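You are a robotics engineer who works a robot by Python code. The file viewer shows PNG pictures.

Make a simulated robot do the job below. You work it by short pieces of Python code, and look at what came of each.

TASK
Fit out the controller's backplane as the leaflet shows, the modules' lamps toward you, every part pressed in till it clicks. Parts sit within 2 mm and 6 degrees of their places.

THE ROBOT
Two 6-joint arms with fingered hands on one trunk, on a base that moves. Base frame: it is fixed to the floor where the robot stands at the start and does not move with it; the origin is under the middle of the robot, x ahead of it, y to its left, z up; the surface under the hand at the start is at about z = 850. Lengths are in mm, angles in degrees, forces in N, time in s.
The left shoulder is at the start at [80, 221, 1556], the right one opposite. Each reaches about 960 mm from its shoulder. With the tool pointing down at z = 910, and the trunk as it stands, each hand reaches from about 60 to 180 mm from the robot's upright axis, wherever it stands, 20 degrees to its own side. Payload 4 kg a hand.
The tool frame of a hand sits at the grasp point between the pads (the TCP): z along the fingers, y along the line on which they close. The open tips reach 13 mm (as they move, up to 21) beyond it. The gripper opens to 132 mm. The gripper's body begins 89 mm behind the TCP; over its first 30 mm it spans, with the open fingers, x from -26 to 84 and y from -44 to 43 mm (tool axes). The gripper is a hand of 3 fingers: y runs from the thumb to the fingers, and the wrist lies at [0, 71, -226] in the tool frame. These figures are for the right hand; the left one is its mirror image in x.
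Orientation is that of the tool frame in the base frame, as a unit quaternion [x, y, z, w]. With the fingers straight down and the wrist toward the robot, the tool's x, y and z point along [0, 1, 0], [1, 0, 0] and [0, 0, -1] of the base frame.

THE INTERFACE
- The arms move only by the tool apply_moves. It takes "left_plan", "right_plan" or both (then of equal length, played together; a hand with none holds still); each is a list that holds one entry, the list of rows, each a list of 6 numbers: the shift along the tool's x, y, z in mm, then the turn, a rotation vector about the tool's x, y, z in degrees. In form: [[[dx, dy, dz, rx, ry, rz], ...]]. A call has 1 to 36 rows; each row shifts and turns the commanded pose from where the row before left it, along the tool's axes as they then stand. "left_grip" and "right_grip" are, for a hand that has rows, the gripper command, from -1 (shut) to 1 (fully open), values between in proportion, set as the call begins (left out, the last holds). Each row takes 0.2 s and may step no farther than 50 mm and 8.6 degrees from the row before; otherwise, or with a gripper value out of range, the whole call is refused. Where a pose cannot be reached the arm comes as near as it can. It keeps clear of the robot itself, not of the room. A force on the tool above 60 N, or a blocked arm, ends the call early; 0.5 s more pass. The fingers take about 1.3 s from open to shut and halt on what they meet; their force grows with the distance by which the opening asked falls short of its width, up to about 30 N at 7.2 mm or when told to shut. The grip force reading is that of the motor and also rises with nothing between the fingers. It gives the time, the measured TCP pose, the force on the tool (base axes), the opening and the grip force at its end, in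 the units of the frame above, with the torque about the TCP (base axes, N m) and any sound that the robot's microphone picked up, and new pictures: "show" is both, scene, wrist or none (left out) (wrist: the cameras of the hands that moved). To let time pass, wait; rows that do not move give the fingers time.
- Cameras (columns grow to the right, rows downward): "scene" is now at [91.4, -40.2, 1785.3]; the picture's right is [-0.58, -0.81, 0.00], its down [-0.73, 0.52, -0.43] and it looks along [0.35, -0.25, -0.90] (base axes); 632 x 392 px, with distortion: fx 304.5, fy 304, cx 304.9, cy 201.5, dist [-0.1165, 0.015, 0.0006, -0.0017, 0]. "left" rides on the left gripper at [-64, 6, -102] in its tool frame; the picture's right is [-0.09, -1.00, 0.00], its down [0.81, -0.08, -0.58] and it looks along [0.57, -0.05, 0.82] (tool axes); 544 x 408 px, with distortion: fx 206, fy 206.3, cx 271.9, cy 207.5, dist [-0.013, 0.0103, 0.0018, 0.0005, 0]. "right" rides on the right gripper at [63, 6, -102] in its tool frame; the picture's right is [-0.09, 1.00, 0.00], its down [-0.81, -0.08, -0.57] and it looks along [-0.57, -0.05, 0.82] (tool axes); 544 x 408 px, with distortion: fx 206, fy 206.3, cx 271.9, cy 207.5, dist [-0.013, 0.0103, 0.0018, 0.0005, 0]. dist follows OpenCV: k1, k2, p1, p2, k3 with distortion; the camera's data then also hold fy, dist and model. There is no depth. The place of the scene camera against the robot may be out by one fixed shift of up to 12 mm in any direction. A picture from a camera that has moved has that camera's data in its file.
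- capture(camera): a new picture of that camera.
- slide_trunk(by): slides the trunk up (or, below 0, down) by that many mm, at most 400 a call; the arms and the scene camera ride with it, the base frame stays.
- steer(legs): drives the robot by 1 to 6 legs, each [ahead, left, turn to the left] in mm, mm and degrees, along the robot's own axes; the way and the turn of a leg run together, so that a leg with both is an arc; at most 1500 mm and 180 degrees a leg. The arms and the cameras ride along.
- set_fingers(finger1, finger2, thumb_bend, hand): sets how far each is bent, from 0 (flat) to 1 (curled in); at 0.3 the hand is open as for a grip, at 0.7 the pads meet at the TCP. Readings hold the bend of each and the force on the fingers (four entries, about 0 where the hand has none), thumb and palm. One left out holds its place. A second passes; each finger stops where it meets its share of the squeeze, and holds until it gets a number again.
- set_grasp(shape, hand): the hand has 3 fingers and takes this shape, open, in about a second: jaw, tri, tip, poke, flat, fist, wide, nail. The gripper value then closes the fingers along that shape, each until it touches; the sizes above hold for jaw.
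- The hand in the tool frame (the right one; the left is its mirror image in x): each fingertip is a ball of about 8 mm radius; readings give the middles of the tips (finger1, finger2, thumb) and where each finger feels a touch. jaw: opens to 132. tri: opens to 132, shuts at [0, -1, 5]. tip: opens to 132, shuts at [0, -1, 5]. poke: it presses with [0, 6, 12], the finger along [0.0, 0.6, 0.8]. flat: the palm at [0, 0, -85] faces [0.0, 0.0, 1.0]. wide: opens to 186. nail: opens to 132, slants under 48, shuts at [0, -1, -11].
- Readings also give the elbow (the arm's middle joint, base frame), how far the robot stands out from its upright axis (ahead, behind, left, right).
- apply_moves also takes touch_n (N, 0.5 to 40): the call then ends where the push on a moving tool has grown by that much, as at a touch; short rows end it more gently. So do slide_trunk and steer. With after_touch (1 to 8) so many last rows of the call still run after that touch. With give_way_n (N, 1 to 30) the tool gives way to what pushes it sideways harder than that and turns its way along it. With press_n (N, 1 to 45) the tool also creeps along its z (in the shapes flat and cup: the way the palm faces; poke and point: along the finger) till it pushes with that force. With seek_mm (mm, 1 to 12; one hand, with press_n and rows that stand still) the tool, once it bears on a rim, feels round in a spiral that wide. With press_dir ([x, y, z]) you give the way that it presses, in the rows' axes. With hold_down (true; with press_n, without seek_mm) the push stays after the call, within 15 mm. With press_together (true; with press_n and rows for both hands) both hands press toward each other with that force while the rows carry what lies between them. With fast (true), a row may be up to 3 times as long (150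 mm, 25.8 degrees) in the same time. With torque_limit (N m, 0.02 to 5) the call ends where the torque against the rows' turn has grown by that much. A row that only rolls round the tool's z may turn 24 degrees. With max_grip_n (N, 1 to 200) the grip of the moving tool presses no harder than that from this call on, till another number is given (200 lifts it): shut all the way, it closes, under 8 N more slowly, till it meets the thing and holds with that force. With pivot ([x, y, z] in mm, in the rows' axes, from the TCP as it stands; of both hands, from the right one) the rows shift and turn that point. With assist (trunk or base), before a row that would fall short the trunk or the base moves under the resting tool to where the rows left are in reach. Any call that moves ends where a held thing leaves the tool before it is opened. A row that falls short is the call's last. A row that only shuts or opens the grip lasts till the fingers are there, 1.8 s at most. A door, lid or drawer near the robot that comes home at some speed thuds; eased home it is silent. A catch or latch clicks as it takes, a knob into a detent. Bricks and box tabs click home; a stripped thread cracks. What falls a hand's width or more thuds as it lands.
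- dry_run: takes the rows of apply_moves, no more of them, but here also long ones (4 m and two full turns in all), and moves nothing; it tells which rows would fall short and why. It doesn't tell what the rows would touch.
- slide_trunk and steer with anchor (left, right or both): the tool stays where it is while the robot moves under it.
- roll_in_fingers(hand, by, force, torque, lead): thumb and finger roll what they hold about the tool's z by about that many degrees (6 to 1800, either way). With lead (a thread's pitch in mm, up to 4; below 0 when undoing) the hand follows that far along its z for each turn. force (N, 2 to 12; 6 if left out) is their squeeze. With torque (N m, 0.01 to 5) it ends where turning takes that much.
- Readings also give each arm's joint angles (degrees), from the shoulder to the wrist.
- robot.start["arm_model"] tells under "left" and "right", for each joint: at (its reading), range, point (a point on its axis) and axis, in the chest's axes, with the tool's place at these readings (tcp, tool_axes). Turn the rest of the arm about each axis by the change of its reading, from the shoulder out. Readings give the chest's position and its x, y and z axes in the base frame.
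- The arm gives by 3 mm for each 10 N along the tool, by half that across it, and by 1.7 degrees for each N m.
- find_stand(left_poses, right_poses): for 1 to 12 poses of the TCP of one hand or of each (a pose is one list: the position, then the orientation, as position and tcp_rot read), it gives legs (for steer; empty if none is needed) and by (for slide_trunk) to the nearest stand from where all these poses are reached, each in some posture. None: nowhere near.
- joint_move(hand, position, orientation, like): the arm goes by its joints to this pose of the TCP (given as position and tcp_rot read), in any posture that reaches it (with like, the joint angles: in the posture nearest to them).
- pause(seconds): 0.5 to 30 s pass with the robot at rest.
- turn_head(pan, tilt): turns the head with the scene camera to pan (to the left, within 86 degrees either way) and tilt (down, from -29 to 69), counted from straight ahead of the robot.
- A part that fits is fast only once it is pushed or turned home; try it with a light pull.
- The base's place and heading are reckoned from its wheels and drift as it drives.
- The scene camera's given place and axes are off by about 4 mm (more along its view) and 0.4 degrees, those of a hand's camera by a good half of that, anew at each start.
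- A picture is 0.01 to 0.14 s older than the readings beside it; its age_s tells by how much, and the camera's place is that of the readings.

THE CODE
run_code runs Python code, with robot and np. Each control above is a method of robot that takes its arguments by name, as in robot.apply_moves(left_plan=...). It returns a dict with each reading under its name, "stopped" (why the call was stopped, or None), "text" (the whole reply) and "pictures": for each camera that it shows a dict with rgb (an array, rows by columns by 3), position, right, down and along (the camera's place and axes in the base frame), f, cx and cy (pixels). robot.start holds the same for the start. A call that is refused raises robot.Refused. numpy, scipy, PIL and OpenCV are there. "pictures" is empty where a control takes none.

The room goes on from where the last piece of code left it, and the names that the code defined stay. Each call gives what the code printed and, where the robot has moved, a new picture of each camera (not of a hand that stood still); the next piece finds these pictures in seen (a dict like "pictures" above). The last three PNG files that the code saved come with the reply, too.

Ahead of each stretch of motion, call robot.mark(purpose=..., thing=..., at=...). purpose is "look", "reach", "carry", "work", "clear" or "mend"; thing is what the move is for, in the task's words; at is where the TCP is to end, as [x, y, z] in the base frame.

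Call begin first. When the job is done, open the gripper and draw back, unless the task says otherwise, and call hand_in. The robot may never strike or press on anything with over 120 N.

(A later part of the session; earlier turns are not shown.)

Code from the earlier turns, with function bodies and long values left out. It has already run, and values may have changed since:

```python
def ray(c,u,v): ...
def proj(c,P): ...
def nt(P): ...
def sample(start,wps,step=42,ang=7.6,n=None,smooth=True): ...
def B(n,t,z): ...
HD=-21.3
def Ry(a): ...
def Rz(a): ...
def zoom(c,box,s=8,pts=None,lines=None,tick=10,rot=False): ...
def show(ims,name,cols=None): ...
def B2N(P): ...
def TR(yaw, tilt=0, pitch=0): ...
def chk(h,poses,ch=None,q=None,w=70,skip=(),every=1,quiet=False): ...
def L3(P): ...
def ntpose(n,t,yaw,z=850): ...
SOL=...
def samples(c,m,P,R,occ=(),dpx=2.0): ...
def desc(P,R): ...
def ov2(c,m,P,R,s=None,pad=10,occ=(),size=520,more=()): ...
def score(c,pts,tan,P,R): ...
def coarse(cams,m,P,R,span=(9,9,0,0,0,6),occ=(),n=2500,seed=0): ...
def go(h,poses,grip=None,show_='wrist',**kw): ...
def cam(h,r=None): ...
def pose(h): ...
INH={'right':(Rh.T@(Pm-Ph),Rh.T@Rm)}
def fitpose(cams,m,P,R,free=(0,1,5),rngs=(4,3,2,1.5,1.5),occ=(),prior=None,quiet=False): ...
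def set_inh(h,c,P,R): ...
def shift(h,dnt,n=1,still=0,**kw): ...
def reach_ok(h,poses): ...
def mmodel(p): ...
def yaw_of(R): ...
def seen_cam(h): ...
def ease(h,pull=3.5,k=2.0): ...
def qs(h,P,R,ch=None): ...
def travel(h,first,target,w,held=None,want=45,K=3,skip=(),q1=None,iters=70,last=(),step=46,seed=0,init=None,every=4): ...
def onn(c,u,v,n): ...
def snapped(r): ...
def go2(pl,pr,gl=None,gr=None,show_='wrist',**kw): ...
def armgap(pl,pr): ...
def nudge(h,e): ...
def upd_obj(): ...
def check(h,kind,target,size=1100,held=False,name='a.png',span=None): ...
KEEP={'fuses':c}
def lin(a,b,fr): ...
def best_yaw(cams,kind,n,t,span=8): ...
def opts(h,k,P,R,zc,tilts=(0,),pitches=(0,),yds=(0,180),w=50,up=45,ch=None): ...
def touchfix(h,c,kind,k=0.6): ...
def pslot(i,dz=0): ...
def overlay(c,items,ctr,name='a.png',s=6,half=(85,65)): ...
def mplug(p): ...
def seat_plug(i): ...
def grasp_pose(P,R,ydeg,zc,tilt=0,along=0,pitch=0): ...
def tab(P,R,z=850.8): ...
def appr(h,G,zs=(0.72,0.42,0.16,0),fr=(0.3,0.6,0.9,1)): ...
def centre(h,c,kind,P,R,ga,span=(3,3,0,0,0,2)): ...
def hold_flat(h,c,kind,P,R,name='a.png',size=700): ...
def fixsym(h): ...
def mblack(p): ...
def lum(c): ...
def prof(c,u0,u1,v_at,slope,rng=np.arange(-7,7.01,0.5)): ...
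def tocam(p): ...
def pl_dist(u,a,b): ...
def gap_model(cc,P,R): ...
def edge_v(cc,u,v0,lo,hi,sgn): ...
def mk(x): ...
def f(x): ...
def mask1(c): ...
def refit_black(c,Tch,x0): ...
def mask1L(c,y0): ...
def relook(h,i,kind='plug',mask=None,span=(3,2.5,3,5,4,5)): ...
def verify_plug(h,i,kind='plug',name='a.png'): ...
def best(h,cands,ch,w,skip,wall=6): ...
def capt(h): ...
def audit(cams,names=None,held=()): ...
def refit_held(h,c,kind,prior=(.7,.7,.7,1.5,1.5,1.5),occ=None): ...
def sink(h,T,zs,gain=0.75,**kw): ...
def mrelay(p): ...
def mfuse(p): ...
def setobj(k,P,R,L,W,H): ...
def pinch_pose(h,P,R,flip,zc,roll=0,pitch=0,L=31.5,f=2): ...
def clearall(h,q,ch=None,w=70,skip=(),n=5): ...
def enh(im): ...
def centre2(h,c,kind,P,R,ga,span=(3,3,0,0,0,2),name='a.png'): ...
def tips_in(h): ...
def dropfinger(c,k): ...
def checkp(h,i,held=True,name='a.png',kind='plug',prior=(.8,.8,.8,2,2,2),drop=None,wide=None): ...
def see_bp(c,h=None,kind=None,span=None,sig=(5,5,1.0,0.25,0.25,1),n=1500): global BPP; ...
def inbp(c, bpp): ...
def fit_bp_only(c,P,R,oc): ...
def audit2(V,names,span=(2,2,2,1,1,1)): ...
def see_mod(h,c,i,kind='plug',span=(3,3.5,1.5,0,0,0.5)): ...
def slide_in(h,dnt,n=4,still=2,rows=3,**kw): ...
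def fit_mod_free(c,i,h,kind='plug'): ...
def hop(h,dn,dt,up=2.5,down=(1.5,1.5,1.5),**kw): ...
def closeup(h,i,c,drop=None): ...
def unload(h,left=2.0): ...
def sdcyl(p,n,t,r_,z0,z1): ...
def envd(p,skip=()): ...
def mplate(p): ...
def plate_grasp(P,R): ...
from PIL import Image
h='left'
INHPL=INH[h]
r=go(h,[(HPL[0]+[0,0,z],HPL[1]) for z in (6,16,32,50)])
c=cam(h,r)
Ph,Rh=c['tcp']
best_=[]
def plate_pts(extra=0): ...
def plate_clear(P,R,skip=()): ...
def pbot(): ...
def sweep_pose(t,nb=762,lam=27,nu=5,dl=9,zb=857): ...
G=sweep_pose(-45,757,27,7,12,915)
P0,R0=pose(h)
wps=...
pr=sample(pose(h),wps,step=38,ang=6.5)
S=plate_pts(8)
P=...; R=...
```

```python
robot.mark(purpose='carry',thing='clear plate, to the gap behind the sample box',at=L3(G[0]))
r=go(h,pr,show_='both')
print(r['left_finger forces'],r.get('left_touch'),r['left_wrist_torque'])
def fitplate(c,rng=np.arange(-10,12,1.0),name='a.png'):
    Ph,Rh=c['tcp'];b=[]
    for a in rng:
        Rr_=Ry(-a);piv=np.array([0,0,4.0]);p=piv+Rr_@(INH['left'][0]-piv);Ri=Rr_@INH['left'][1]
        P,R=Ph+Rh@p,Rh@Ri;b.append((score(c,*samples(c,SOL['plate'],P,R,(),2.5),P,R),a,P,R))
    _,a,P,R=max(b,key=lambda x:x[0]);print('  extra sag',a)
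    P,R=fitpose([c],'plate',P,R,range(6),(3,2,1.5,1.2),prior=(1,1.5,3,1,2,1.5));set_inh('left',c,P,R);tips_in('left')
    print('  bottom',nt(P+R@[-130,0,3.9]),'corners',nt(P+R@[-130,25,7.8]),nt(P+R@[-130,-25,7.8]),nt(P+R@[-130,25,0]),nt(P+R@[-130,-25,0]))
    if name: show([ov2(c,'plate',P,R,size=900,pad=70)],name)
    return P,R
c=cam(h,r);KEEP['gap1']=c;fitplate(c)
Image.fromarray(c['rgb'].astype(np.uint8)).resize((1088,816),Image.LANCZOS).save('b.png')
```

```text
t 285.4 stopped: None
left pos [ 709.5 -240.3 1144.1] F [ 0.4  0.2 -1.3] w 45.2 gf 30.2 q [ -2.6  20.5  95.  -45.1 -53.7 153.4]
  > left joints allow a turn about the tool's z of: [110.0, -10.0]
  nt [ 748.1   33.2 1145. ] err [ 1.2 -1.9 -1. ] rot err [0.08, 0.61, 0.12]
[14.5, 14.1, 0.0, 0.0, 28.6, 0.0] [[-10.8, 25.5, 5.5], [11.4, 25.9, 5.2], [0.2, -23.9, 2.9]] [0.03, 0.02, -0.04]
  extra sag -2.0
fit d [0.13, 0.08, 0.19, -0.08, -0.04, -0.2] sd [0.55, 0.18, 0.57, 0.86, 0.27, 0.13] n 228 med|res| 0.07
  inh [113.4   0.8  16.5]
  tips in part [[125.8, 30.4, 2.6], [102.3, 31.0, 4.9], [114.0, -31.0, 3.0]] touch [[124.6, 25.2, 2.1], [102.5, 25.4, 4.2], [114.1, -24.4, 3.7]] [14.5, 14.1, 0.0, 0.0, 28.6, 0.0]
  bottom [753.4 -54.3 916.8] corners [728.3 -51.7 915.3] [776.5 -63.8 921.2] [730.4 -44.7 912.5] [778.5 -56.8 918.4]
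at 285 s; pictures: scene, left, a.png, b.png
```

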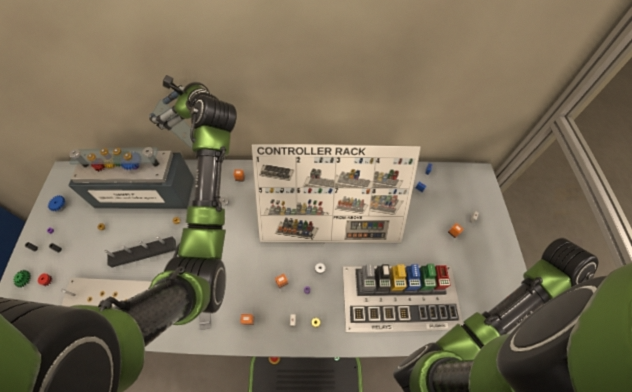

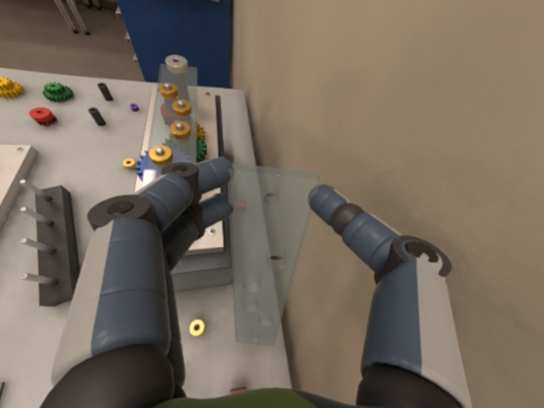

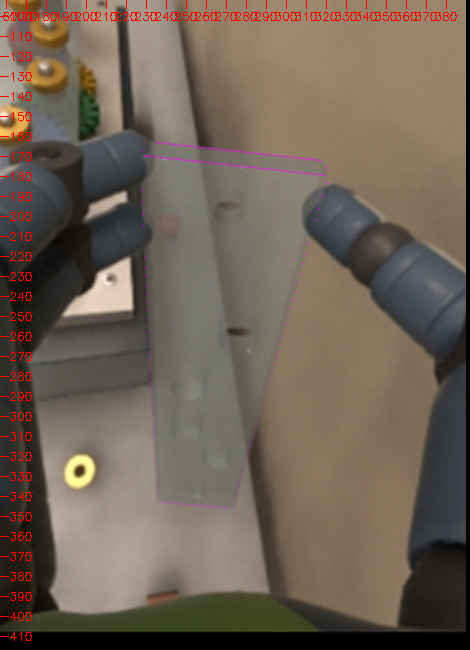

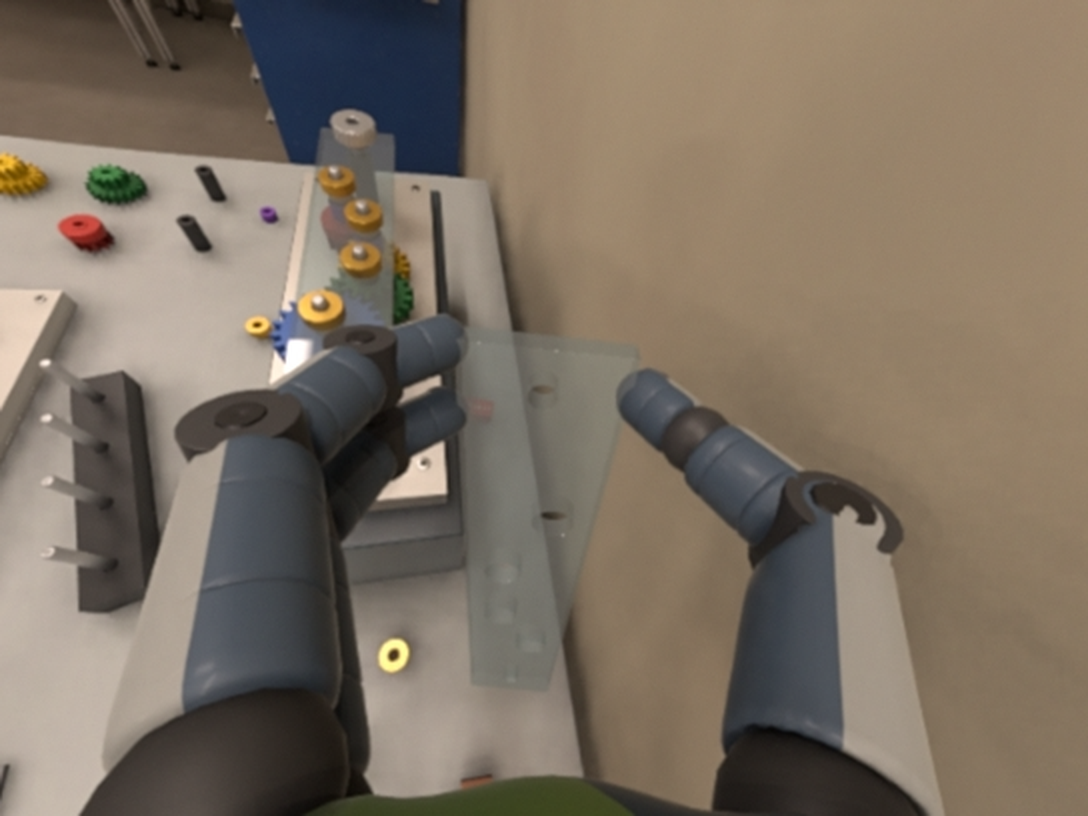

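```python
print(nt(c['position']))
def onz_(c,u,v,z):
    d=B2N(ray(c,u,v));o=B2N(np.array(c['position']));return o+d*(z-o[2])/d[2]
for u,v in ((243,90),(257,165),(270,240),(280,310),(290,385)): print('edge',onz_(c,u,v,850.7))
print('box bottom corner',onz_(c,231.5,284,850.7),'top corner',onz_(c,231.5,267,991),onz_(c,223,250,1003),'plug',onz_(c,241,205,865))
E_=[]
for (lo,hi) in (([610,36,850.7],[729,368,991]),([620,50,991],[719,352,1013]),([639,64,1010],[695,335,1066])):
    for i in range(8):
        a=np.array([(lo,hi)[(i>>k)&1][k] for k in range(3)],float)
        for k in range(3):
            if not (i>>k)&1:
                b=a.copy();b[k]=hi[k];pp=proj(c,np.array([B(*(a+(b-a)*s)) for s in np.linspace(0,1,6)]));E_+=[(pp[j],pp[j+1],(255,0,255)) for j in range(5)]
show([enh(zoom(c,(120,40,320,340),4,tick=20)),zoom(c,(120,40,320,340),4,lines=E_,tick=20)],'a.png')
```

```text
[ 718.5  -25.  1244.3]
edge [808.6 599.3 850.7]
edge [813.3 300.5 850.7]
edge [814.2 105.9 850.7]
edge [811.  -23.1 850.7]
edge [ 807.3 -126.2  850.7]
box bottom corner [731.2  31.7 850.7] top corner [728.1  30.6 991. ] [ 719.5   48.7 1003. ] plug [761.8 182.8 865. ]
at 285 s; pictures: a.png
```

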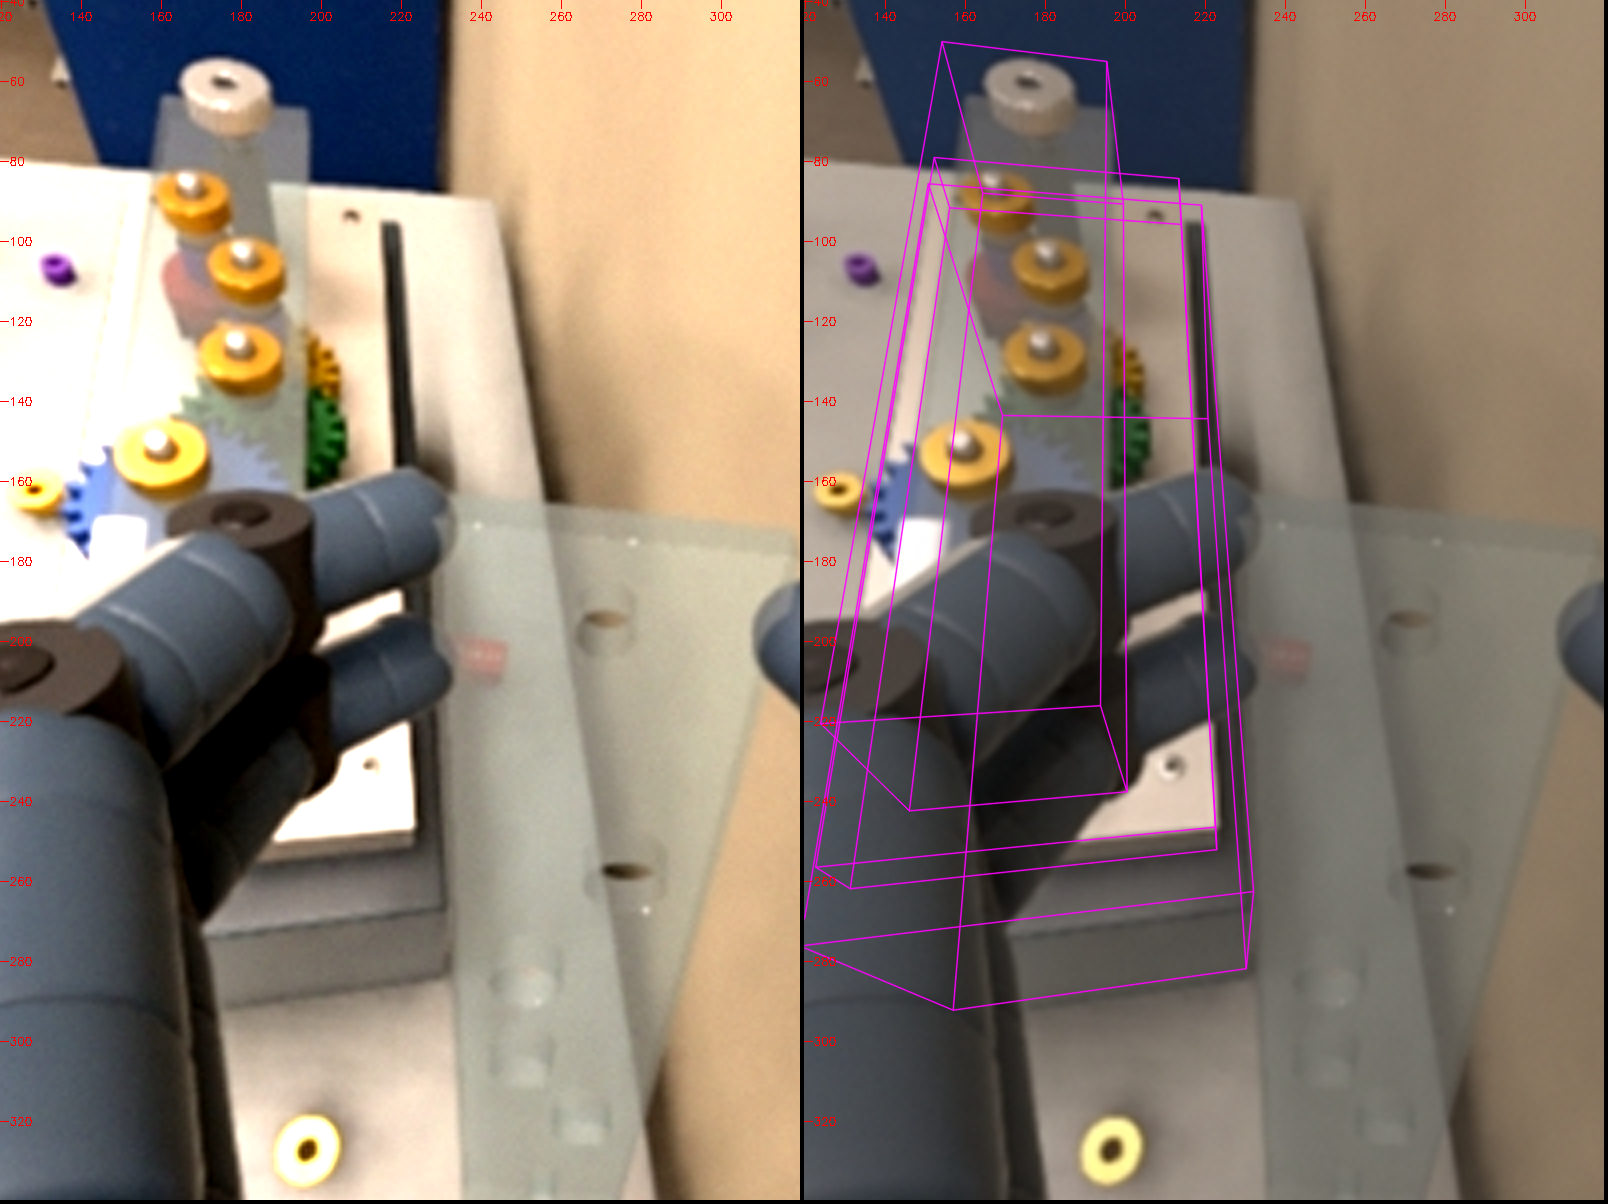

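```python
for lam,nu,dl,nb in ((25,7,12,767),(25,6,12,765),(24,7,14,767),(24,6,14,766)):
  print(lam,nu,dl,nb)
  for t,zb in ((-25,895),(225,895),(225,858),(100,858),(-30,858)):
    G=sweep_pose(t,nb,lam,nu,dl,zb);q=qs('left',*G)
    print('  ',t,zb,nt(G[0]),[x.round() for x in q],[clearall('left',x,w=46,n=3) for x in q],plate_clear(*G))
  p,Ri=INH[h];print([nt(G[0]+G[1]@(p+Ri@[-130,y,z])) for y in (25,-25) for z in (0,7.8)])
```

```text
25 7 12 767
   -25 895 [ 757.4   54.9 1125.8] [array([ -1.,  21.,  89., -48., -48., 157.])] [['finger-wall 9', 'hand-wall 39', 'finger-sample 45']] sample 21 wall 26 zmin 892
   225 895 [ 757.4  304.9 1125.8] [array([ 26.,  30.,  75., -16., -29., 127.])] [['finger-wall 9', 'hand-wall 39', 'finger-sample 43']] sample 10 wall 26 zmin 892
   225 858 [ 757.4  304.9 1088.8] [array([ 26.,  30.,  70., -20., -24., 131.])] [['finger-wall 9', 'finger-sample 10', 'hand-sample 36']] sample 9 wall 26 zmin 855
   100 858 [ 757.4  179.9 1088.8] [array([ 13.,  22.,  81., -38., -33., 149.])] [['finger-wall 9', 'finger-sample 10', 'hand-sample 33']] sample 9 wall 26 zmin 855
   -30 858 [ 757.4   49.9 1088.8] [array([ -1.,  20.,  84., -53., -44., 164.])] [['finger-wall 9', 'wrist-board 21', 'finger-sample 22']] sample 14 wall 26 zmin 855
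[array([744. , -20.3, 853.6]), array([741.9, -27.4, 856.1]), array([792.1, -32.6, 859.9]), array([790. , -39.7, 862.4])]
25 6 12 765
   -25 895 [ 759.5   54.9 1125.9] [array([ -1.,  22.,  88., -48., -48., 156.])] [['finger-wall 7', 'hand-wall 36', 'finger-sample 46']] sample 21 wall 28 zmin 892
   225 895 [ 759.5  304.9 1125.9] [array([ 26.,  31.,  74., -16., -30., 127.])] [['finger-wall 7', 'hand-wall 36', 'finger-sample 44']] sample 10 wall 28 zmin 892
   225 858 [ 759.5  304.9 1088.9] [array([ 26.,  30.,  69., -20., -25., 130.])] [['finger-wall 7', 'finger-sample 12', 'hand-wall 36']] sample 9 wall 28 zmin 855
   100 858 [ 759.5  179.9 1088.9] [array([ 13.,  23.,  80., -38., -34., 148.])] [['finger-wall 7', 'finger-sample 12', 'hand-sample 35']] sample 9 wall 28 zmin 855
   -30 858 [ 759.5   49.9 1088.9] [array([ -1.,  21.,  84., -52., -45., 162.])] [['finger-wall 7', 'wrist-board 22', 'finger-sample 24']] sample 15 wall 28 zmin 855
[array([742. , -20.3, 854. ]), array([739.9, -27.4, 856.5]), array([790.1, -32.6, 859.5]), array([788. , -39.7, 862. ])]
24 7 14 767
   -25 895 [ 759.1   50.3 1127.4] [array([ -1.,  20.,  90., -48., -46., 155.])] [['finger-wall 9', 'hand-wall 41', 'wrist-board 46']] sample 23 wall 26 zmin 892
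   225 895 [ 759.1  300.3 1127.4] [array([ 26.,  29.,  76., -13., -28., 123.])] [['finger-wall 9', 'hand-wall 41', 'finger-sample 44']] sample 11 wall 26 zmin 892
   225 858 [ 759.1  300.3 1090.4] [array([ 26.,  29.,  71., -17., -22., 127.])] [['finger-wall 9', 'finger-sample 12', 'hand-sample 35']] sample 10 wall 26 zmin 855
   100 858 [ 759.1  175.3 1090.4] [array([ 13.,  21.,  82., -37., -32., 147.])] [['finger-wall 9', 'finger-sample 12', 'hand-sample 32']] sample 10 wall 26 zmin 855
   -30 858 [ 759.1   45.3 1090.4] [array([ -1.,  19.,  85., -53., -43., 162.])] [['finger-wall 9', 'wrist-board 19', 'finger-sample 25']] sample 17 wall 26 zmin 855
[array([744.4, -19.5, 853.7]), array([742. , -26.6, 856. ]), array([792. , -33.4, 860. ]), array([789.6, -40.5, 862.3])]
24 6 14 766
   -25 895 [ 762.1   50.3 1127.5] [array([ -1.,  21.,  89., -47., -47., 154.])] [['finger-wall 6', 'hand-wall 37', 'wrist-board 47']] sample 24 wall 27 zmin 892
   225 895 [ 762.1  300.3 1127.5] [array([ 26.,  30.,  75., -14., -29., 123.])] [['finger-wall 6', 'hand-wall 37', 'finger-sample 46']] sample 12 wall 27 zmin 892
   225 858 [ 762.1  300.3 1090.5] [array([ 26.,  29.,  70., -17., -23., 126.])] [['finger-wall 6', 'finger-sample 14', 'hand-wall 37']] sample 11 wall 27 zmin 855
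   100 858 [ 762.1  175.3 1090.5] [array([ 13.,  22.,  81., -37., -33., 146.])] [['finger-wall 6', 'finger-sample 14', 'hand-sample 34']] sample 11 wall 27 zmin 855
   -30 858 [ 762.1   45.3 1090.5] [array([ -1.,  20.,  84., -52., -43., 161.])] [['finger-wall 6', 'wrist-board 19', 'finger-sample 28']] sample 17 wall 27 zmin 855
[array([743.3, -19.5, 854.1]), array([741. , -26.6, 856.5]), array([791. , -33.4, 859.5]), array([788.7, -40.5, 861.9])]
at 285 s; pictures: none, as the robot has not moved
```

```python
SW=lambda t,zb,nb=767:sweep_pose(t,nb,25,7,11,zb)
pr=sample(pose(h),[SW(-15,905),SW(60,900),SW(228,897)],step=20,ang=4,smooth=False)
chk(h,pr,w=46,every=3);print([plate_clear(*p) for p in pr[::2]],reach_ok(h,pr))
robot.mark(purpose='carry',thing='clear plate, past the red plug',at=L3(pr[-1][0]))
r=go(h,pr,touch_n=4)
print(r['left_finger forces'],r.get('left_touch'),r['left_wrist_torque'])
c=cam(h,r);KEEP['gap2']=c;fitplate(c,np.arange(-4,5,1.))
```

```text
0 [ 752.7   51.7 1139.6] [ -0.9  21.5  91.5 -46.5 -50.6 154.8] e0.0 13 finger-wall
3 [ 756.1  110.1 1132.6] [  5.5  22.   88.8 -42.9 -44.7 151.7] e0.0 9 finger-wall
6 [ 756.1  169.5 1130.1] [ 12.   23.3  86.4 -36.2 -40.  145.7] e0.0 9 finger-wall
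9 [ 756.1  228.9 1129. ] [ 18.3  25.7  82.5 -28.7 -35.5 138.9] e0.0 9 finger-wall
12 [ 756.1  288.4 1128. ] [ 24.1  29.2  76.7 -20.8 -31.  131.4] e0.0 9 finger-wall
13 [ 756.1  308.2 1127.6] [ 26.   30.6  74.3 -18.  -29.5 128.7] e0.0 9 finger-wall
worst (9.5, 'finger-wall', 13) max e 0.0 min margin 11
['sample 27 wall 32 zmin 907', 'sample 10 wall 26 zmin 900', 'sample 9 wall 26 zmin 898', 'sample 9 wall 26 zmin 896', 'sample 9 wall 26 zmin 896', 'sample 9 wall 26 zmin 895', 'sample 9 wall 26 zmin 894'] True
t 297.7 stopped: None
left pos [ 818.4   14.  1126.8] F [-0.4  0.2 -0.2] w 45.1 gf 30.1 q [ 26.3  30.3  75.4 -16.7 -30.  127.9]
  > left joints allow a turn about the tool's z of: [320.0, -10.0]
  nt [ 757.6  310.2 1127.4] err [ 1.5  2.  -0.2] rot err [-0.34, -0.2, 0.0]
[14.5, 15.9, 0.2, 0.1, 30.3, 0.0] [[-10.7, 24.9, 5.0], [11.9, 25.4, 4.0], [0.3, -25.3, 2.9]] [0.01, 0.0, 0.01]
  extra sag 0.0
fit d [-0.14, -0.71, 0.22, 0.13, 0.11, 0.09] sd [0.51, 0.16, 0.53, 0.84, 0.24, 0.12] n 228 med|res| 0.06
  inh [113.6   0.1  16.3]
  tips in part [[126.5, 30.1, 3.5], [102.3, 29.6, 4.8], [114.0, -30.4, 3.1]] touch [[124.7, 25.1, 2.5], [102.2, 25.4, 5.3], [114.1, -25.2, 3.7]] [14.5, 15.9, 0.2, 0.1, 30.3, 0.0]
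  bottom [770.1 227.9 897.4] corners [745.  230.  895.4] [793.2 218.8 902. ] [747.  237.1 892.8] [795.2 225.9 899.5]
at 298 s; pictures: scene, left, a.png
```

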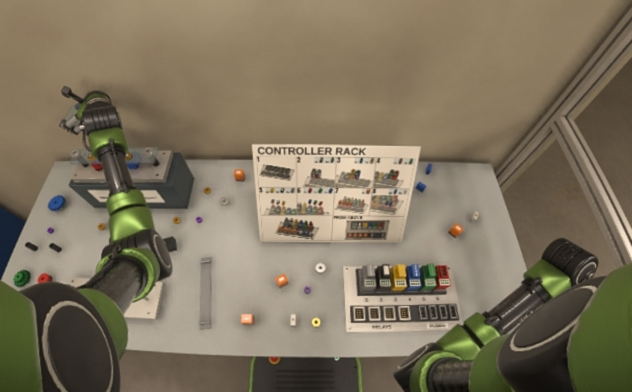

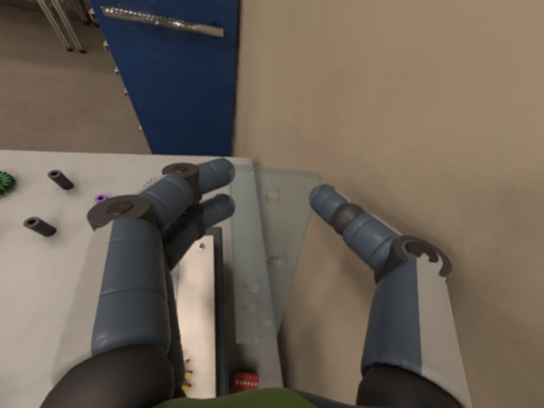

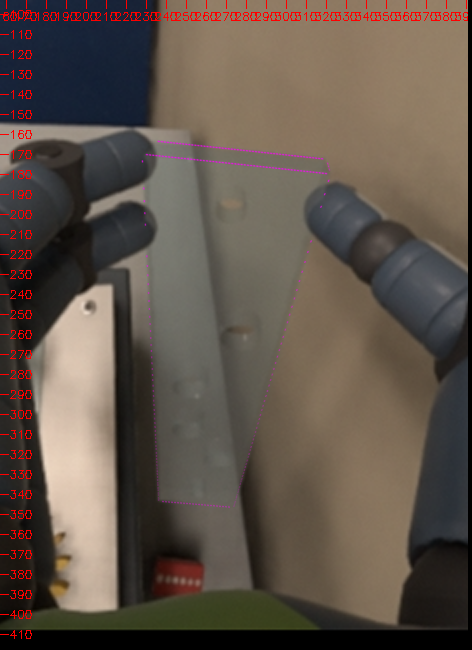

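```python
print(nt(c['position']),onz_(c,246.5,383,874))
p0=onz_(c,246.5,383,874)
P,R=coarse([c],'plug',*ntpose(p0[0],p0[1],-8,850.7),span=(5,5,0,0,0,12),n=800);P,R=fitpose([c],'plug',P,R,(0,1,5),(2,1.5,1.2));print(desc(P,R));RED=(P,R)
print('box top edge',onz_(c,228,390,991),onz_(c,222,230,991),'table edge',onz_(c,282,385,850.7),onz_(c,262,240,850.7))
show([enh(zoom(c,(205,325,300,400),8)),ov2(c,'plug',P,R,pad=20,size=600)],'a.png')
```

```text
[ 727.   249.1 1224.5] [757.  182.5 874. ]
Traceback (most recent call last):
  File "code222", line 4, in <module>
    P,R=coarse([c],'plug',*ntpose(p0[0],p0[1],-8,850.7),span=(5,5,0,0,0,12),n=800);P,R=fitpose([c],'plug',P,R,(0,1,5),(2,1.5,1.2));print(desc(P,R));RED=(P,R)
                                                                                       ~~~~~~~^^^^^^^^^^^^^^^^^^^^^^^^^^^^^^^^^^^^
  File "code47", line 43, in fitpose
    s=least_squares(f,x,max_nfev=25);x=s.x
  File "code47", line 42, in f
    return np.concatenate(e)
           ~~~~~~~~~~~~~~^^^
ValueError: need at least one array to concatenate
at 298 s; pictures: none, as the robot has not moved
```

```python
print('box top edge',onz_(c,228,390,991),onz_(c,222,230,991),'table edge',onz_(c,282,385,850.7),onz_(c,262,240,850.7))
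print([onz_(c,u,v,874) for u,v in ((235,375.5),(258,377),(258.5,391),(234,391))])
show([enh(zoom(c,(205,325,300,400),9))],'a.png')
```

```text
box top edge [731.  203.2 991. ] [731.2 351.6 991. ] table edge [809.2 166.2 850.7] [808.7 387.4 850.7]
[array([742.7, 193. , 874. ]), array([772.8, 185.8, 874. ]), array([771.7, 171.5, 874. ]), array([740.4, 177.7, 874. ])]
at 298 s; pictures: a.png
```

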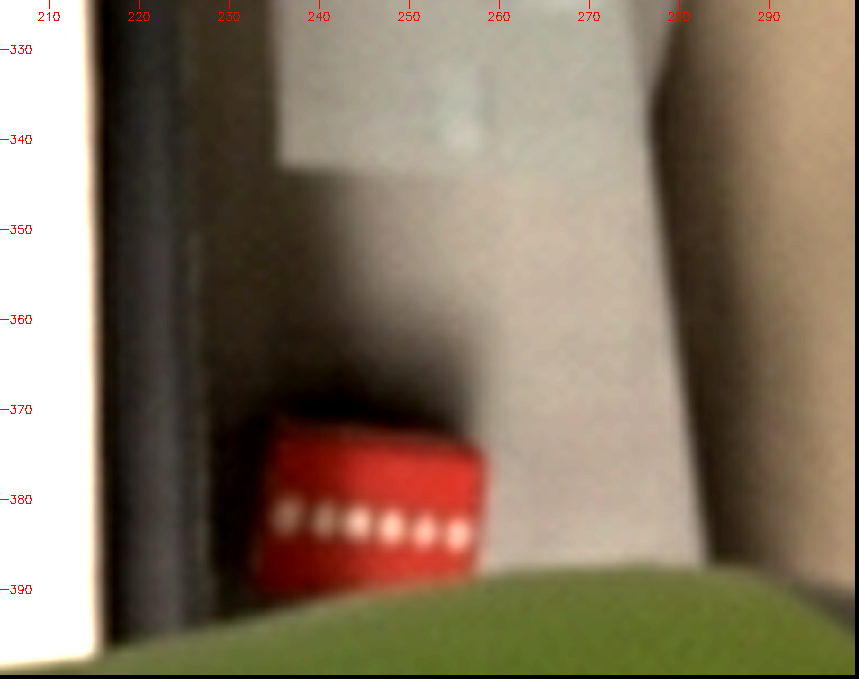

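```python
print(SOL['plug'])
pr=sample(pose(h),[SW(224,880,766),SW(216,863,766),SW(205,860.5,766),SW(150,860.5,766)],step=10,ang=4,smooth=False)
chk(h,pr,w=46,every=3);print([plate_clear(*p) for p in pr[::3]],reach_ok(h,pr))
robot.mark(purpose='work',thing='red plug, pushed out from behind the sample box',at=L3(SW(-30,860.5,766)[0]))
r=go(h,pr,touch_n=4)
print(r['left_finger forces'],r.get('left_touch'),r['left_wrist_torque'])
c=cam(h,r);KEEP['gap3']=c;fitplate(c,np.arange(-4,5,1.),name=None)
show([enh(zoom(c,(205,300,300,400),9))],'a.png')
```

```text
{'boxes': [(array([-15.8,  -8.8,   7.6]), array([15.8,  8.8, 23.2])), (array([-13.,  -6.,   0.]), array([13. ,  6. ,  7.6]))], 'rects': []}
0 [ 755.9  307.5 1118.6] [ 25.8  30.3  73.4 -18.8 -28.4 129.8] e0.0 10 finger-wall
3 [ 754.3  296.2 1093.3] [ 24.9  28.8  71.6 -23.3 -25.6 134.4] e0.0 11 finger-wall
6 [ 754.3  268.4 1091. ] [ 22.2  26.8  74.3 -27.8 -27.5 138.8] e0.0 9 finger-sample
9 [ 754.3  240.3 1091. ] [ 19.4  25.1  77.  -31.8 -29.7 142.8] e0.0 10 finger-sample
10 [ 754.3  230.9 1091. ] [ 18.5  24.6  77.8 -33.1 -30.4 144. ] e0.0 10 finger-sample
worst (9.5, 'finger-sample', 8) max e 0.0 min margin 22
['sample 10 wall 25 zmin 885', 'sample 7 wall 27 zmin 860', 'sample 7 wall 27 zmin 857', 'sample 7 wall 27 zmin 857'] True
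t 302.3 stopped: None
left pos [ 786.7  -57.6 1091.6] F [-0.4 -0.3 -1.8] w 45.6 gf 30.0 q [ 18.8  23.7  79.4 -32.2 -30.6 143. ]
  > left joints allow a turn about the tool's z of: [330.0, -10.0]
  nt [ 753.4  232.  1091.9] err [-0.8  1.1  0.9] rot err [0.14, -0.1, 0.01]
[14.6, 15.8, 0.0, 0.1, 30.3, 0.0] [[-11.0, 24.4, 5.3], [11.6, 24.5, 3.9], [-0.2, -25.5, 3.1]] [0.05, -0.02, -0.03]
  extra sag 0.0
fit d [0.14, 0.05, -0.6, 0.32, -0.46, -0.09] sd [0.61, 0.17, 0.61, 0.86, 0.26, 0.14] n 228 med|res| 0.07
  inh [113.4   0.2  16.9]
  tips in part [[126.3, 30.2, 2.9], [102.1, 29.8, 4.5], [114.0, -30.3, 2.9]] touch [[124.8, 24.8, 1.7], [102.4, 24.7, 5.0], [114.5, -25.3, 3.2]] [14.6, 15.8, 0.0, 0.1, 30.3, 0.0]
  bottom [765.8 153.3 860.8] corners [740.6 155.2 858.9] [789.  144.2 865.2] [742.6 162.4 856.4] [790.9 151.3 862.7]
at 302 s; pictures: scene, left, a.png
```

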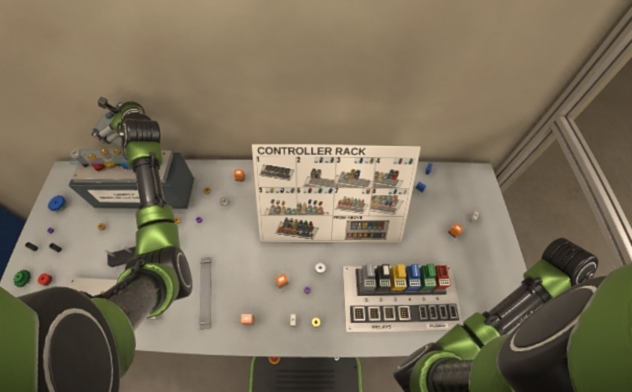

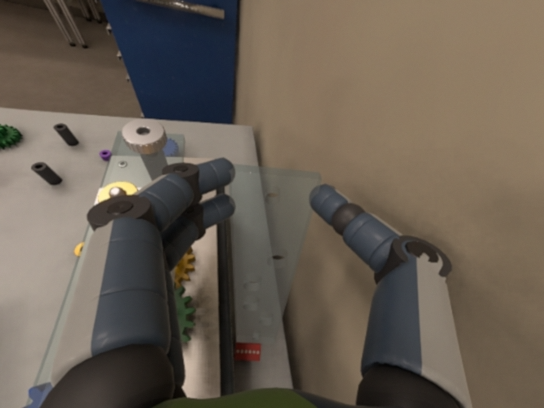

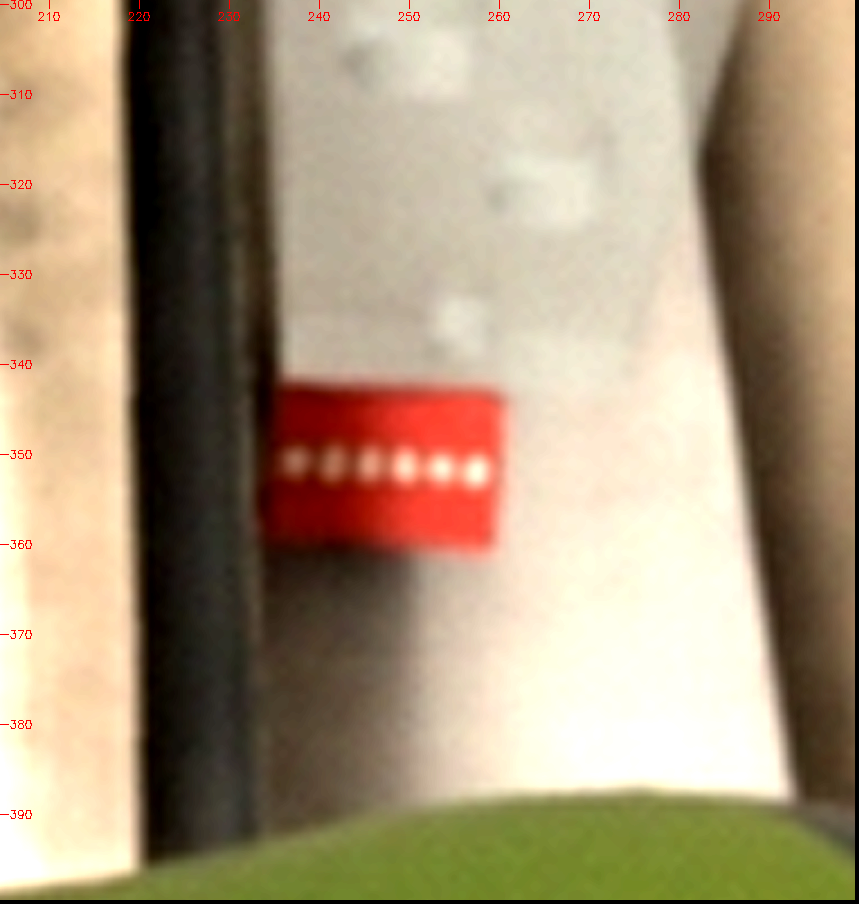

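```python
print([onz_(c,u,v,874) for u,v in ((235.3,342),(260.5,343),(259.5,360.5),(234,359.5))])
for (n,t,yw) in ((755,-38,-13),(745,-38,-22),(738,-42,-27),(730,-45,-32)):
    P,R=ntpose(n,t,yw,850.8)
    for f_ in (1,2):
        for roll in (0,):
            G=pinch_pose(h,P,R,180,16.5,roll,0,31.5,f_);q=qs(h,*G)
            print(n,t,yw,'f',f_,[x.round() for x in q],[clearall(h,x,w=54,n=5) for x in q])
T6=pslot(6)
for f_ in (1,2):
    for flip in (0,180):
        G=pinch_pose(h,T6[0],T6[1],flip,16.5,0,0,31.5,f_);q=qs(h,*G);print('slot6 f',f_,flip,nt(G[0]),[x.round() for x in q],[clearall(h,x,w=40,n=5,skip=('red',)) for x in q])
for t,nb,dl in ((-10,762,14),(-30,755,20),(-33,748,25)):
    G=sweep_pose(t,nb,25,5,dl,860.5);q=qs('left',*G)
    print('  ',t,nb,dl,nt(G[0]),[x.round() for x in q],[clearall('left',x,w=46,n=3) for x in q],plate_clear(*G))
```

```text
[array([739.1, 155.7, 874. ]), array([770.9, 149.4, 874. ]), array([767.3, 131.5, 874. ]), array([736.4, 138. , 874. ])]
755 -38 -13 f 1 [array([  8.,  30.,  56.,   5., -47., 173.])] [['finger-wall -3', 'cam-sample -2', 'finger-table 7', 'hand-wall 14', 'finger-nut1 24']]
755 -38 -13 f 2 [array([ 13.,  35.,  49.,  31., -55., 127.])] [['finger-wall 0', 'wrist-sample 6', 'finger-table 7', 'cam-wall 10', 'hand-wall 14']]
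745 -38 -22 f 1 [array([  9.,  28.,  59.,  13., -50., 159.])] [['cam-sample -2', 'finger-table 7', 'finger-wall 8', 'finger-nut1 16', 'hand-wall 25']]
745 -38 -22 f 2 [array([ 14.,  34.,  49.,  35., -61., 117.])] [['wrist-sample -1', 'finger-table 7', 'cam-wall 10', 'finger-wall 14', 'finger-sample 15']]
738 -42 -27 f 1 [array([ 10.,  27.,  61.,  17., -52., 153.])] [['cam-sample -0', 'finger-table 7', 'finger-nut1 11', 'finger-wall 16', 'hand-wall 33']]
738 -42 -27 f 2 [array([ 14.,  34.,  50.,  36., -64., 113.])] [['wrist-sample -2', 'finger-table 7', 'cam-wall 11', 'finger-nut1 15', 'finger-sample 16']]
730 -45 -32 f 1 [array([ 10.,  26.,  63.,  21., -54., 146.])] [['cam-sample 1', 'finger-nut1 6', 'finger-table 7', 'finger-wall 26', 'finger-knob1 32']]
730 -45 -32 f 2 [array([ 14.,  33.,  51.,  38., -68., 109.])] [['wrist-sample -2', 'finger-table 7', 'finger-nut1 10', 'cam-wall 14', 'finger-sample 17']]
slot6 f 1 0 [ 388.  -714.6  938.3] [array([-73.,  47.,  38., -40., -85., -88.])] [['finger-green 18', 'finger-pgreen 23', 'finger-bpl 48', 'finger-blue 56', 'finger-pblue 60']]
slot6 f 1 180 [ 385.9 -702.8  938.3] [array([-60.,  50.,  32.,  39., -93.,  74.])] [['finger-green 0', 'finger-pgreen 1', 'finger-blue 33', 'finger-pblue 37', 'finger-bpl 48']]
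slot6 f 2 0 [ 388.  -702.8  938.3] [array([ -71.,   35.,   60.,  -34.,  -72., -120.])] [['finger-green -1', 'finger-pgreen 1', 'finger-blue 32', 'finger-pblue 37', 'finger-bpl 48']]
slot6 f 2 180 [ 385.9 -714.6  938.3] [] []
   -10 762 14 [ 762.3   68.4 1092. ] [array([  1.,  20.,  85., -47., -43., 156.])] [['finger-wall 5', 'finger-sample 17', 'hand-wall 36']] sample 10 wall 30 zmin 858
   -30 755 20 [ 763.3   45.8 1092.7] [array([  0.,  18.,  89., -41., -40., 150.])] [['finger-wall 7', 'finger-sample 26', 'wrist-board 38']] sample 14 wall 28 zmin 858
   -33 748 25 [ 762.8   40.  1093.3] [array([  1.,  16.,  92., -34., -37., 142.])] [['finger-wall 11', 'finger-sample 27', 'wrist-board 48']] sample 15 wall 29 zmin 858
at 302 s; pictures: none, as the robot has not moved
```

```python
for (n,t,yw) in ((738,-55,-27),(738,-62,-27),(742,-60,-24)):
    P,R=ntpose(n,t,yw,850.8)
    for roll in (0,6):
        G=pinch_pose(h,P,R,180,16.5,roll,0,31.5,1);q=qs(h,*G)
        print(n,t,yw,'roll',roll,[x.round() for x in q],[clearall(h,x,w=54,n=6) for x in q],[x.round() for x in qs(h,G[0]+[0,0,60],G[1])])
wps=[SW(100,860.5,766.5),SW(30,860.5,766.5),sweep_pose(0,763,25,6.5,16,860.5),sweep_pose(-28,758,25,5.5,22,860.5),sweep_pose(-53,752,25,5,25,860.5)]
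pr=sample(pose(h),wps,step=10,ang=4,smooth=False)
chk(h,pr,w=46,every=2);print([plate_clear(*p) for p in pr[::2]],reach_ok(h,pr))
p,Ri=INH[h];G=pr[-1];print([nt(G[0]+G[1]@(p+Ri@[-130,y,z])) for y in (25,-25) for z in (0,7.8)])
```

```text
738 -55 -27 roll 0 [array([  8.,  27.,  62.,  16., -51., 154.])] [['finger-table 7', 'cam-sample 9', 'finger-nut1 16', 'finger-wall 16', 'hand-wall 33', 'finger-knob1 37']] [array([  8.,  26.,  73.,  14., -61., 158.])]
738 -55 -27 roll 6 [array([  6.,  24.,  65.,  10., -48., 156.])] [['finger-table 5', 'finger-nut1 16', 'cam-sample 18', 'finger-wall 19', 'finger-knob1 35', 'hand-wall 39']] [array([  6.,  24.,  76.,   9., -59., 158.])]
738 -62 -27 roll 0 [array([  8.,  26.,  62.,  16., -51., 155.])] [['finger-table 7', 'cam-sample 16', 'finger-wall 16', 'finger-nut1 20', 'finger-rel1 33', 'hand-wall 33']] [array([  8.,  26.,  73.,  14., -61., 158.])]
738 -62 -27 roll 6 [array([  5.,  24.,  65.,   9., -48., 157.])] [['finger-table 5', 'finger-wall 19', 'finger-nut1 21', 'cam-sample 24', 'finger-rel1 33', 'finger-knob1 35']] [array([  5.,  24.,  76.,   8., -58., 159.])]
742 -60 -24 roll 0 [array([  7.,  27.,  61.,  13., -50., 159.])] [['finger-table 7', 'finger-wall 11', 'cam-sample 14', 'finger-nut1 22', 'hand-wall 29', 'finger-rel1 31']] [array([  7.,  27.,  72.,  12., -60., 162.])]
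742 -60 -24 roll 6 [array([  5.,  25.,  64.,   6., -47., 162.])] [['finger-table 5', 'finger-wall 14', 'finger-nut1 22', 'cam-sample 23', 'finger-rel1 31', 'hand-wall 34']] [array([  5.,  24.,  75.,   6., -58., 163.])]
0 [ 753.7  222.3 1091.8] [ 17.6  24.1  78.7 -34.3 -31.1 145.1] e0.0 10 finger-sample
2 [ 754.1  203.  1091.6] [ 15.6  23.3  80.  -36.8 -32.6 147.6] e0.0 10 finger-sample
4 [ 754.5  183.6 1091.4] [ 13.5  22.5  81.1 -39.2 -34.2 150. ] e0.0 10 finger-sample
6 [ 754.6  164.2 1091.4] [ 11.4  21.9  82.1 -41.6 -35.8 152.3] e0.0 10 finger-sample
8 [ 754.6  144.8 1091.4] [  9.3  21.3  82.9 -43.9 -37.4 154.5] e0.0 10 finger-sample
10 [ 754.6  125.4 1091.4] [  7.2  20.9  83.6 -46.1 -39.  156.6] e0.0 10 finger-sample
12 [ 755.1  106.1 1091.5] [  5.1  20.4  84.3 -47.5 -40.3 157.9] e0.0 10 finger-sample
14 [ 758.4   87.  1092. ] [  3.7  19.3  85.9 -45.5 -39.7 155.3] e0.0 10 finger-wall
16 [ 762.1   67.9 1092.5] [  2.4  18.3  87.5 -42.7 -39.  151.9] e0.0 8 finger-wall
18 [ 766.4   49.  1093. ] [  1.2  17.4  88.9 -39.  -38.2 147.6] e0.0 5 finger-wall
20 [ 766.8   29.7 1093.2] [ -0.4  16.5  90.2 -37.6 -38.4 145.8] e0.0 6 finger-wall
21 [ 766.8   20.  1093.3] [ -1.2  16.1  90.9 -37.  -38.6 145. ] e0.0 7 finger-wall
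worst (5.1, 'finger-wall', 18) max e 0.0 min margin 8
['sample 6 wall 27 zmin 858', 'sample 7 wall 27 zmin 858', 'sample 7 wall 26 zmin 858', 'sample 7 wall 26 zmin 858', 'sample 7 wall 26 zmin 858', 'sample 7 wall 26 zmin 858', 'sample 7 wall 27 zmin 858', 'sample 8 wall 29 zmin 858', 'sample 10 wall 30 zmin 858', 'sample 14 wall 26 zmin 858', 'wall 25 sample 27 zmin 858'] True
[array([731.5, -38.5, 857.2]), array([728. , -45. , 859.6]), array([776. , -61. , 861.4]), array([772.5, -67.5, 863.8])]
at 302 s; pictures: scene
```

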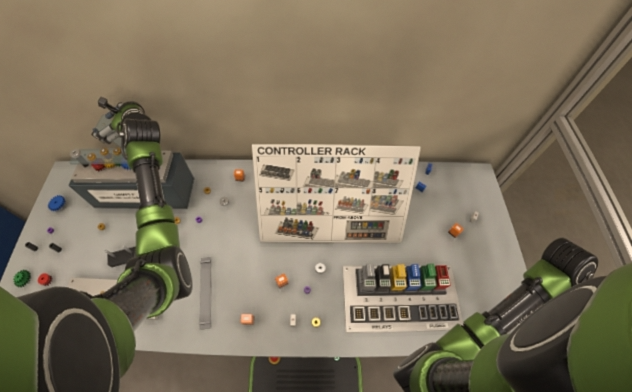

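```python
wps=[SW(100,860.5,766.5),SW(22,860.5,766.5)]
pr=sample(pose(h),wps,step=10,ang=4,smooth=False)
r=go(h,pr,touch_n=4)
print(r['left_finger forces'],r.get('left_touch'),r['left_wrist_torque'])
c=cam(h,r);KEEP['gap4']=c;fitplate(c,np.arange(-4,5,1.),name=None)
show([enh(zoom(c,(205,300,300,400),9))],'a.png')
```

```text
t 307.9 stopped: None
left pos [ 737.7 -181.6 1089.4] F [ 0.8  0.4 -0.6] w 45.6 gf 30.3 q [  4.4  19.4  85.6 -48.8 -41.2 159.1]
  > left joints allow a turn about the tool's z of: [160.0, 0.0]
  nt [ 753.7   98.9 1089.5] err [-0.9 -2.4 -1.9] rot err [0.13, -0.11, 0.05]
[14.6, 15.8, 0.0, 0.0, 30.3, 0.0] [[-11.3, 24.8, 4.8], [12.2, 24.7, 2.8], [0.4, -25.0, 2.3]] [0.03, -0.02, -0.01]
  extra sag 0.0
fit d [-0.05, -0.11, -0.86, 0.12, -0.32, 0.15] sd [0.48, 0.14, 0.48, 0.84, 0.21, 0.11] n 226 med|res| 0.05
  inh [113.4   0.   17.7]
  tips in part [[126.4, 30.0, 3.0], [102.3, 29.6, 4.7], [114.0, -30.4, 3.2]] touch [[125.3, 24.9, 2.2], [102.1, 24.7, 6.4], [114.0, -25.0, 4.4]] [14.6, 15.8, 0.0, 0.0, 30.3, 0.0]
  bottom [766.9  21.5 857.9] corners [741.8  23.3 855.9] [790.2  12.5 862.3] [743.7  30.5 853.5] [792.1  19.6 859.9]
at 308 s; pictures: scene, left, a.png
```

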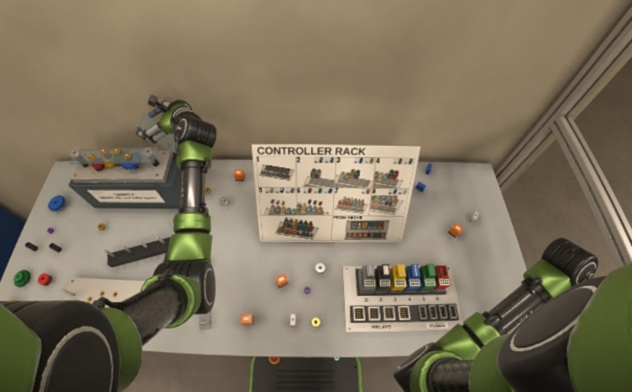

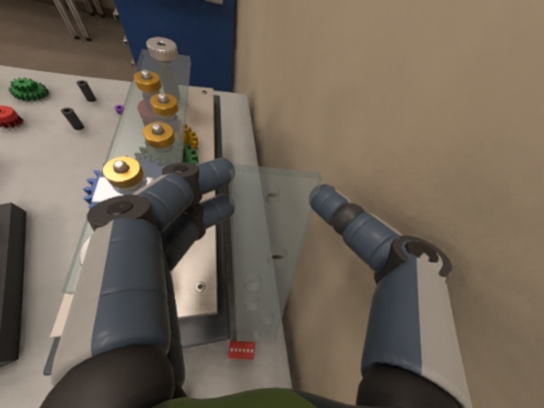

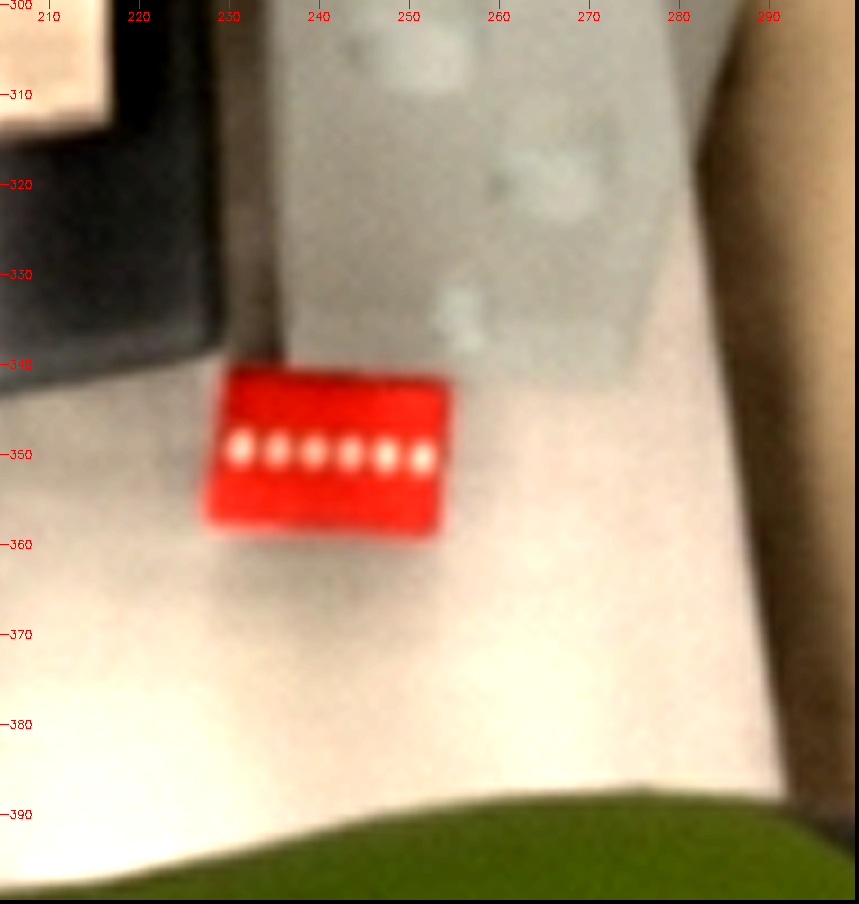

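```python
print([onz_(c,u,v,874) for u,v in ((229.3,340.3),(255,341.5),(253.3,359),(227.3,357.5))])
for (n,t,yw) in ((730,-59,-19),):
    P,R=ntpose(n,t,yw,850.8)
    G=pinch_pose(h,P,R,180,16.5,0,0,31.5,1);q=qs(h,*G)
    print(n,t,yw,[x.round() for x in q],[clearall(h,x,w=54,n=6) for x in q],[x.round() for x in qs(h,G[0]+[0,0,60],G[1])])
wps=[sweep_pose(0,762,25,6,13,861),sweep_pose(-26,755,25,4.5,16,861),sweep_pose(-52,747,25,3.5,19,861)]
pr=sample(pose(h),wps,step=10,ang=4,smooth=False)
chk(h,pr,w=46,every=2);cl_=[plate_clear(*p) for p in pr];print(cl_,reach_ok(h,pr))
```

```text
[array([732. ,  25.7, 874. ]), array([764. ,  19.2, 874. ]), array([759.9,   1.5, 874. ]), array([728.8,   8.5, 874. ])]
730 -59 -19 [array([  7.,  24.,  65.,   9., -51., 166.])] [['finger-table 7', 'cam-sample 9', 'finger-nut1 19', 'finger-wall 22', 'finger-knob1 31', 'finger-rel1 34']] [array([  7.,  24.,  76.,   8., -61., 168.])]
0 [ 754.7   89.5 1091. ] [  3.4  19.9  85.  -48.6 -41.6 158.7] e0.0 10 finger-sample
2 [ 756.8   70.7 1093. ] [  1.7  19.5  86.2 -47.  -42.6 156.4] e0.0 11 finger-wall
4 [ 758.9   51.7 1093.3] [  0.1  19.   87.2 -45.5 -43.4 154.3] e0.0 9 finger-wall
6 [ 759.1   32.6 1093.4] [ -1.6  18.3  88.5 -44.2 -44.  152.5] e0.0 10 finger-wall
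7 [ 759.1   23.1 1093.4] [ -2.5  18.   89.1 -43.6 -44.3 151.7] e0.0 11 finger-wall
worst (9.3, 'finger-wall', 4) max e 0.0 min margin 7
['sample 6 wall 28 zmin 856', 'sample 6 wall 30 zmin 858', 'sample 6 wall 33 zmin 859', 'sample 5 wall 34 zmin 859', 'sample 9 wall 33 zmin 859', 'sample 16 wall 33 zmin 859', 'sample 24 wall 33 zmin 859', 'wall 32 sample 33 zmin 859'] True
at 308 s; pictures: scene
```

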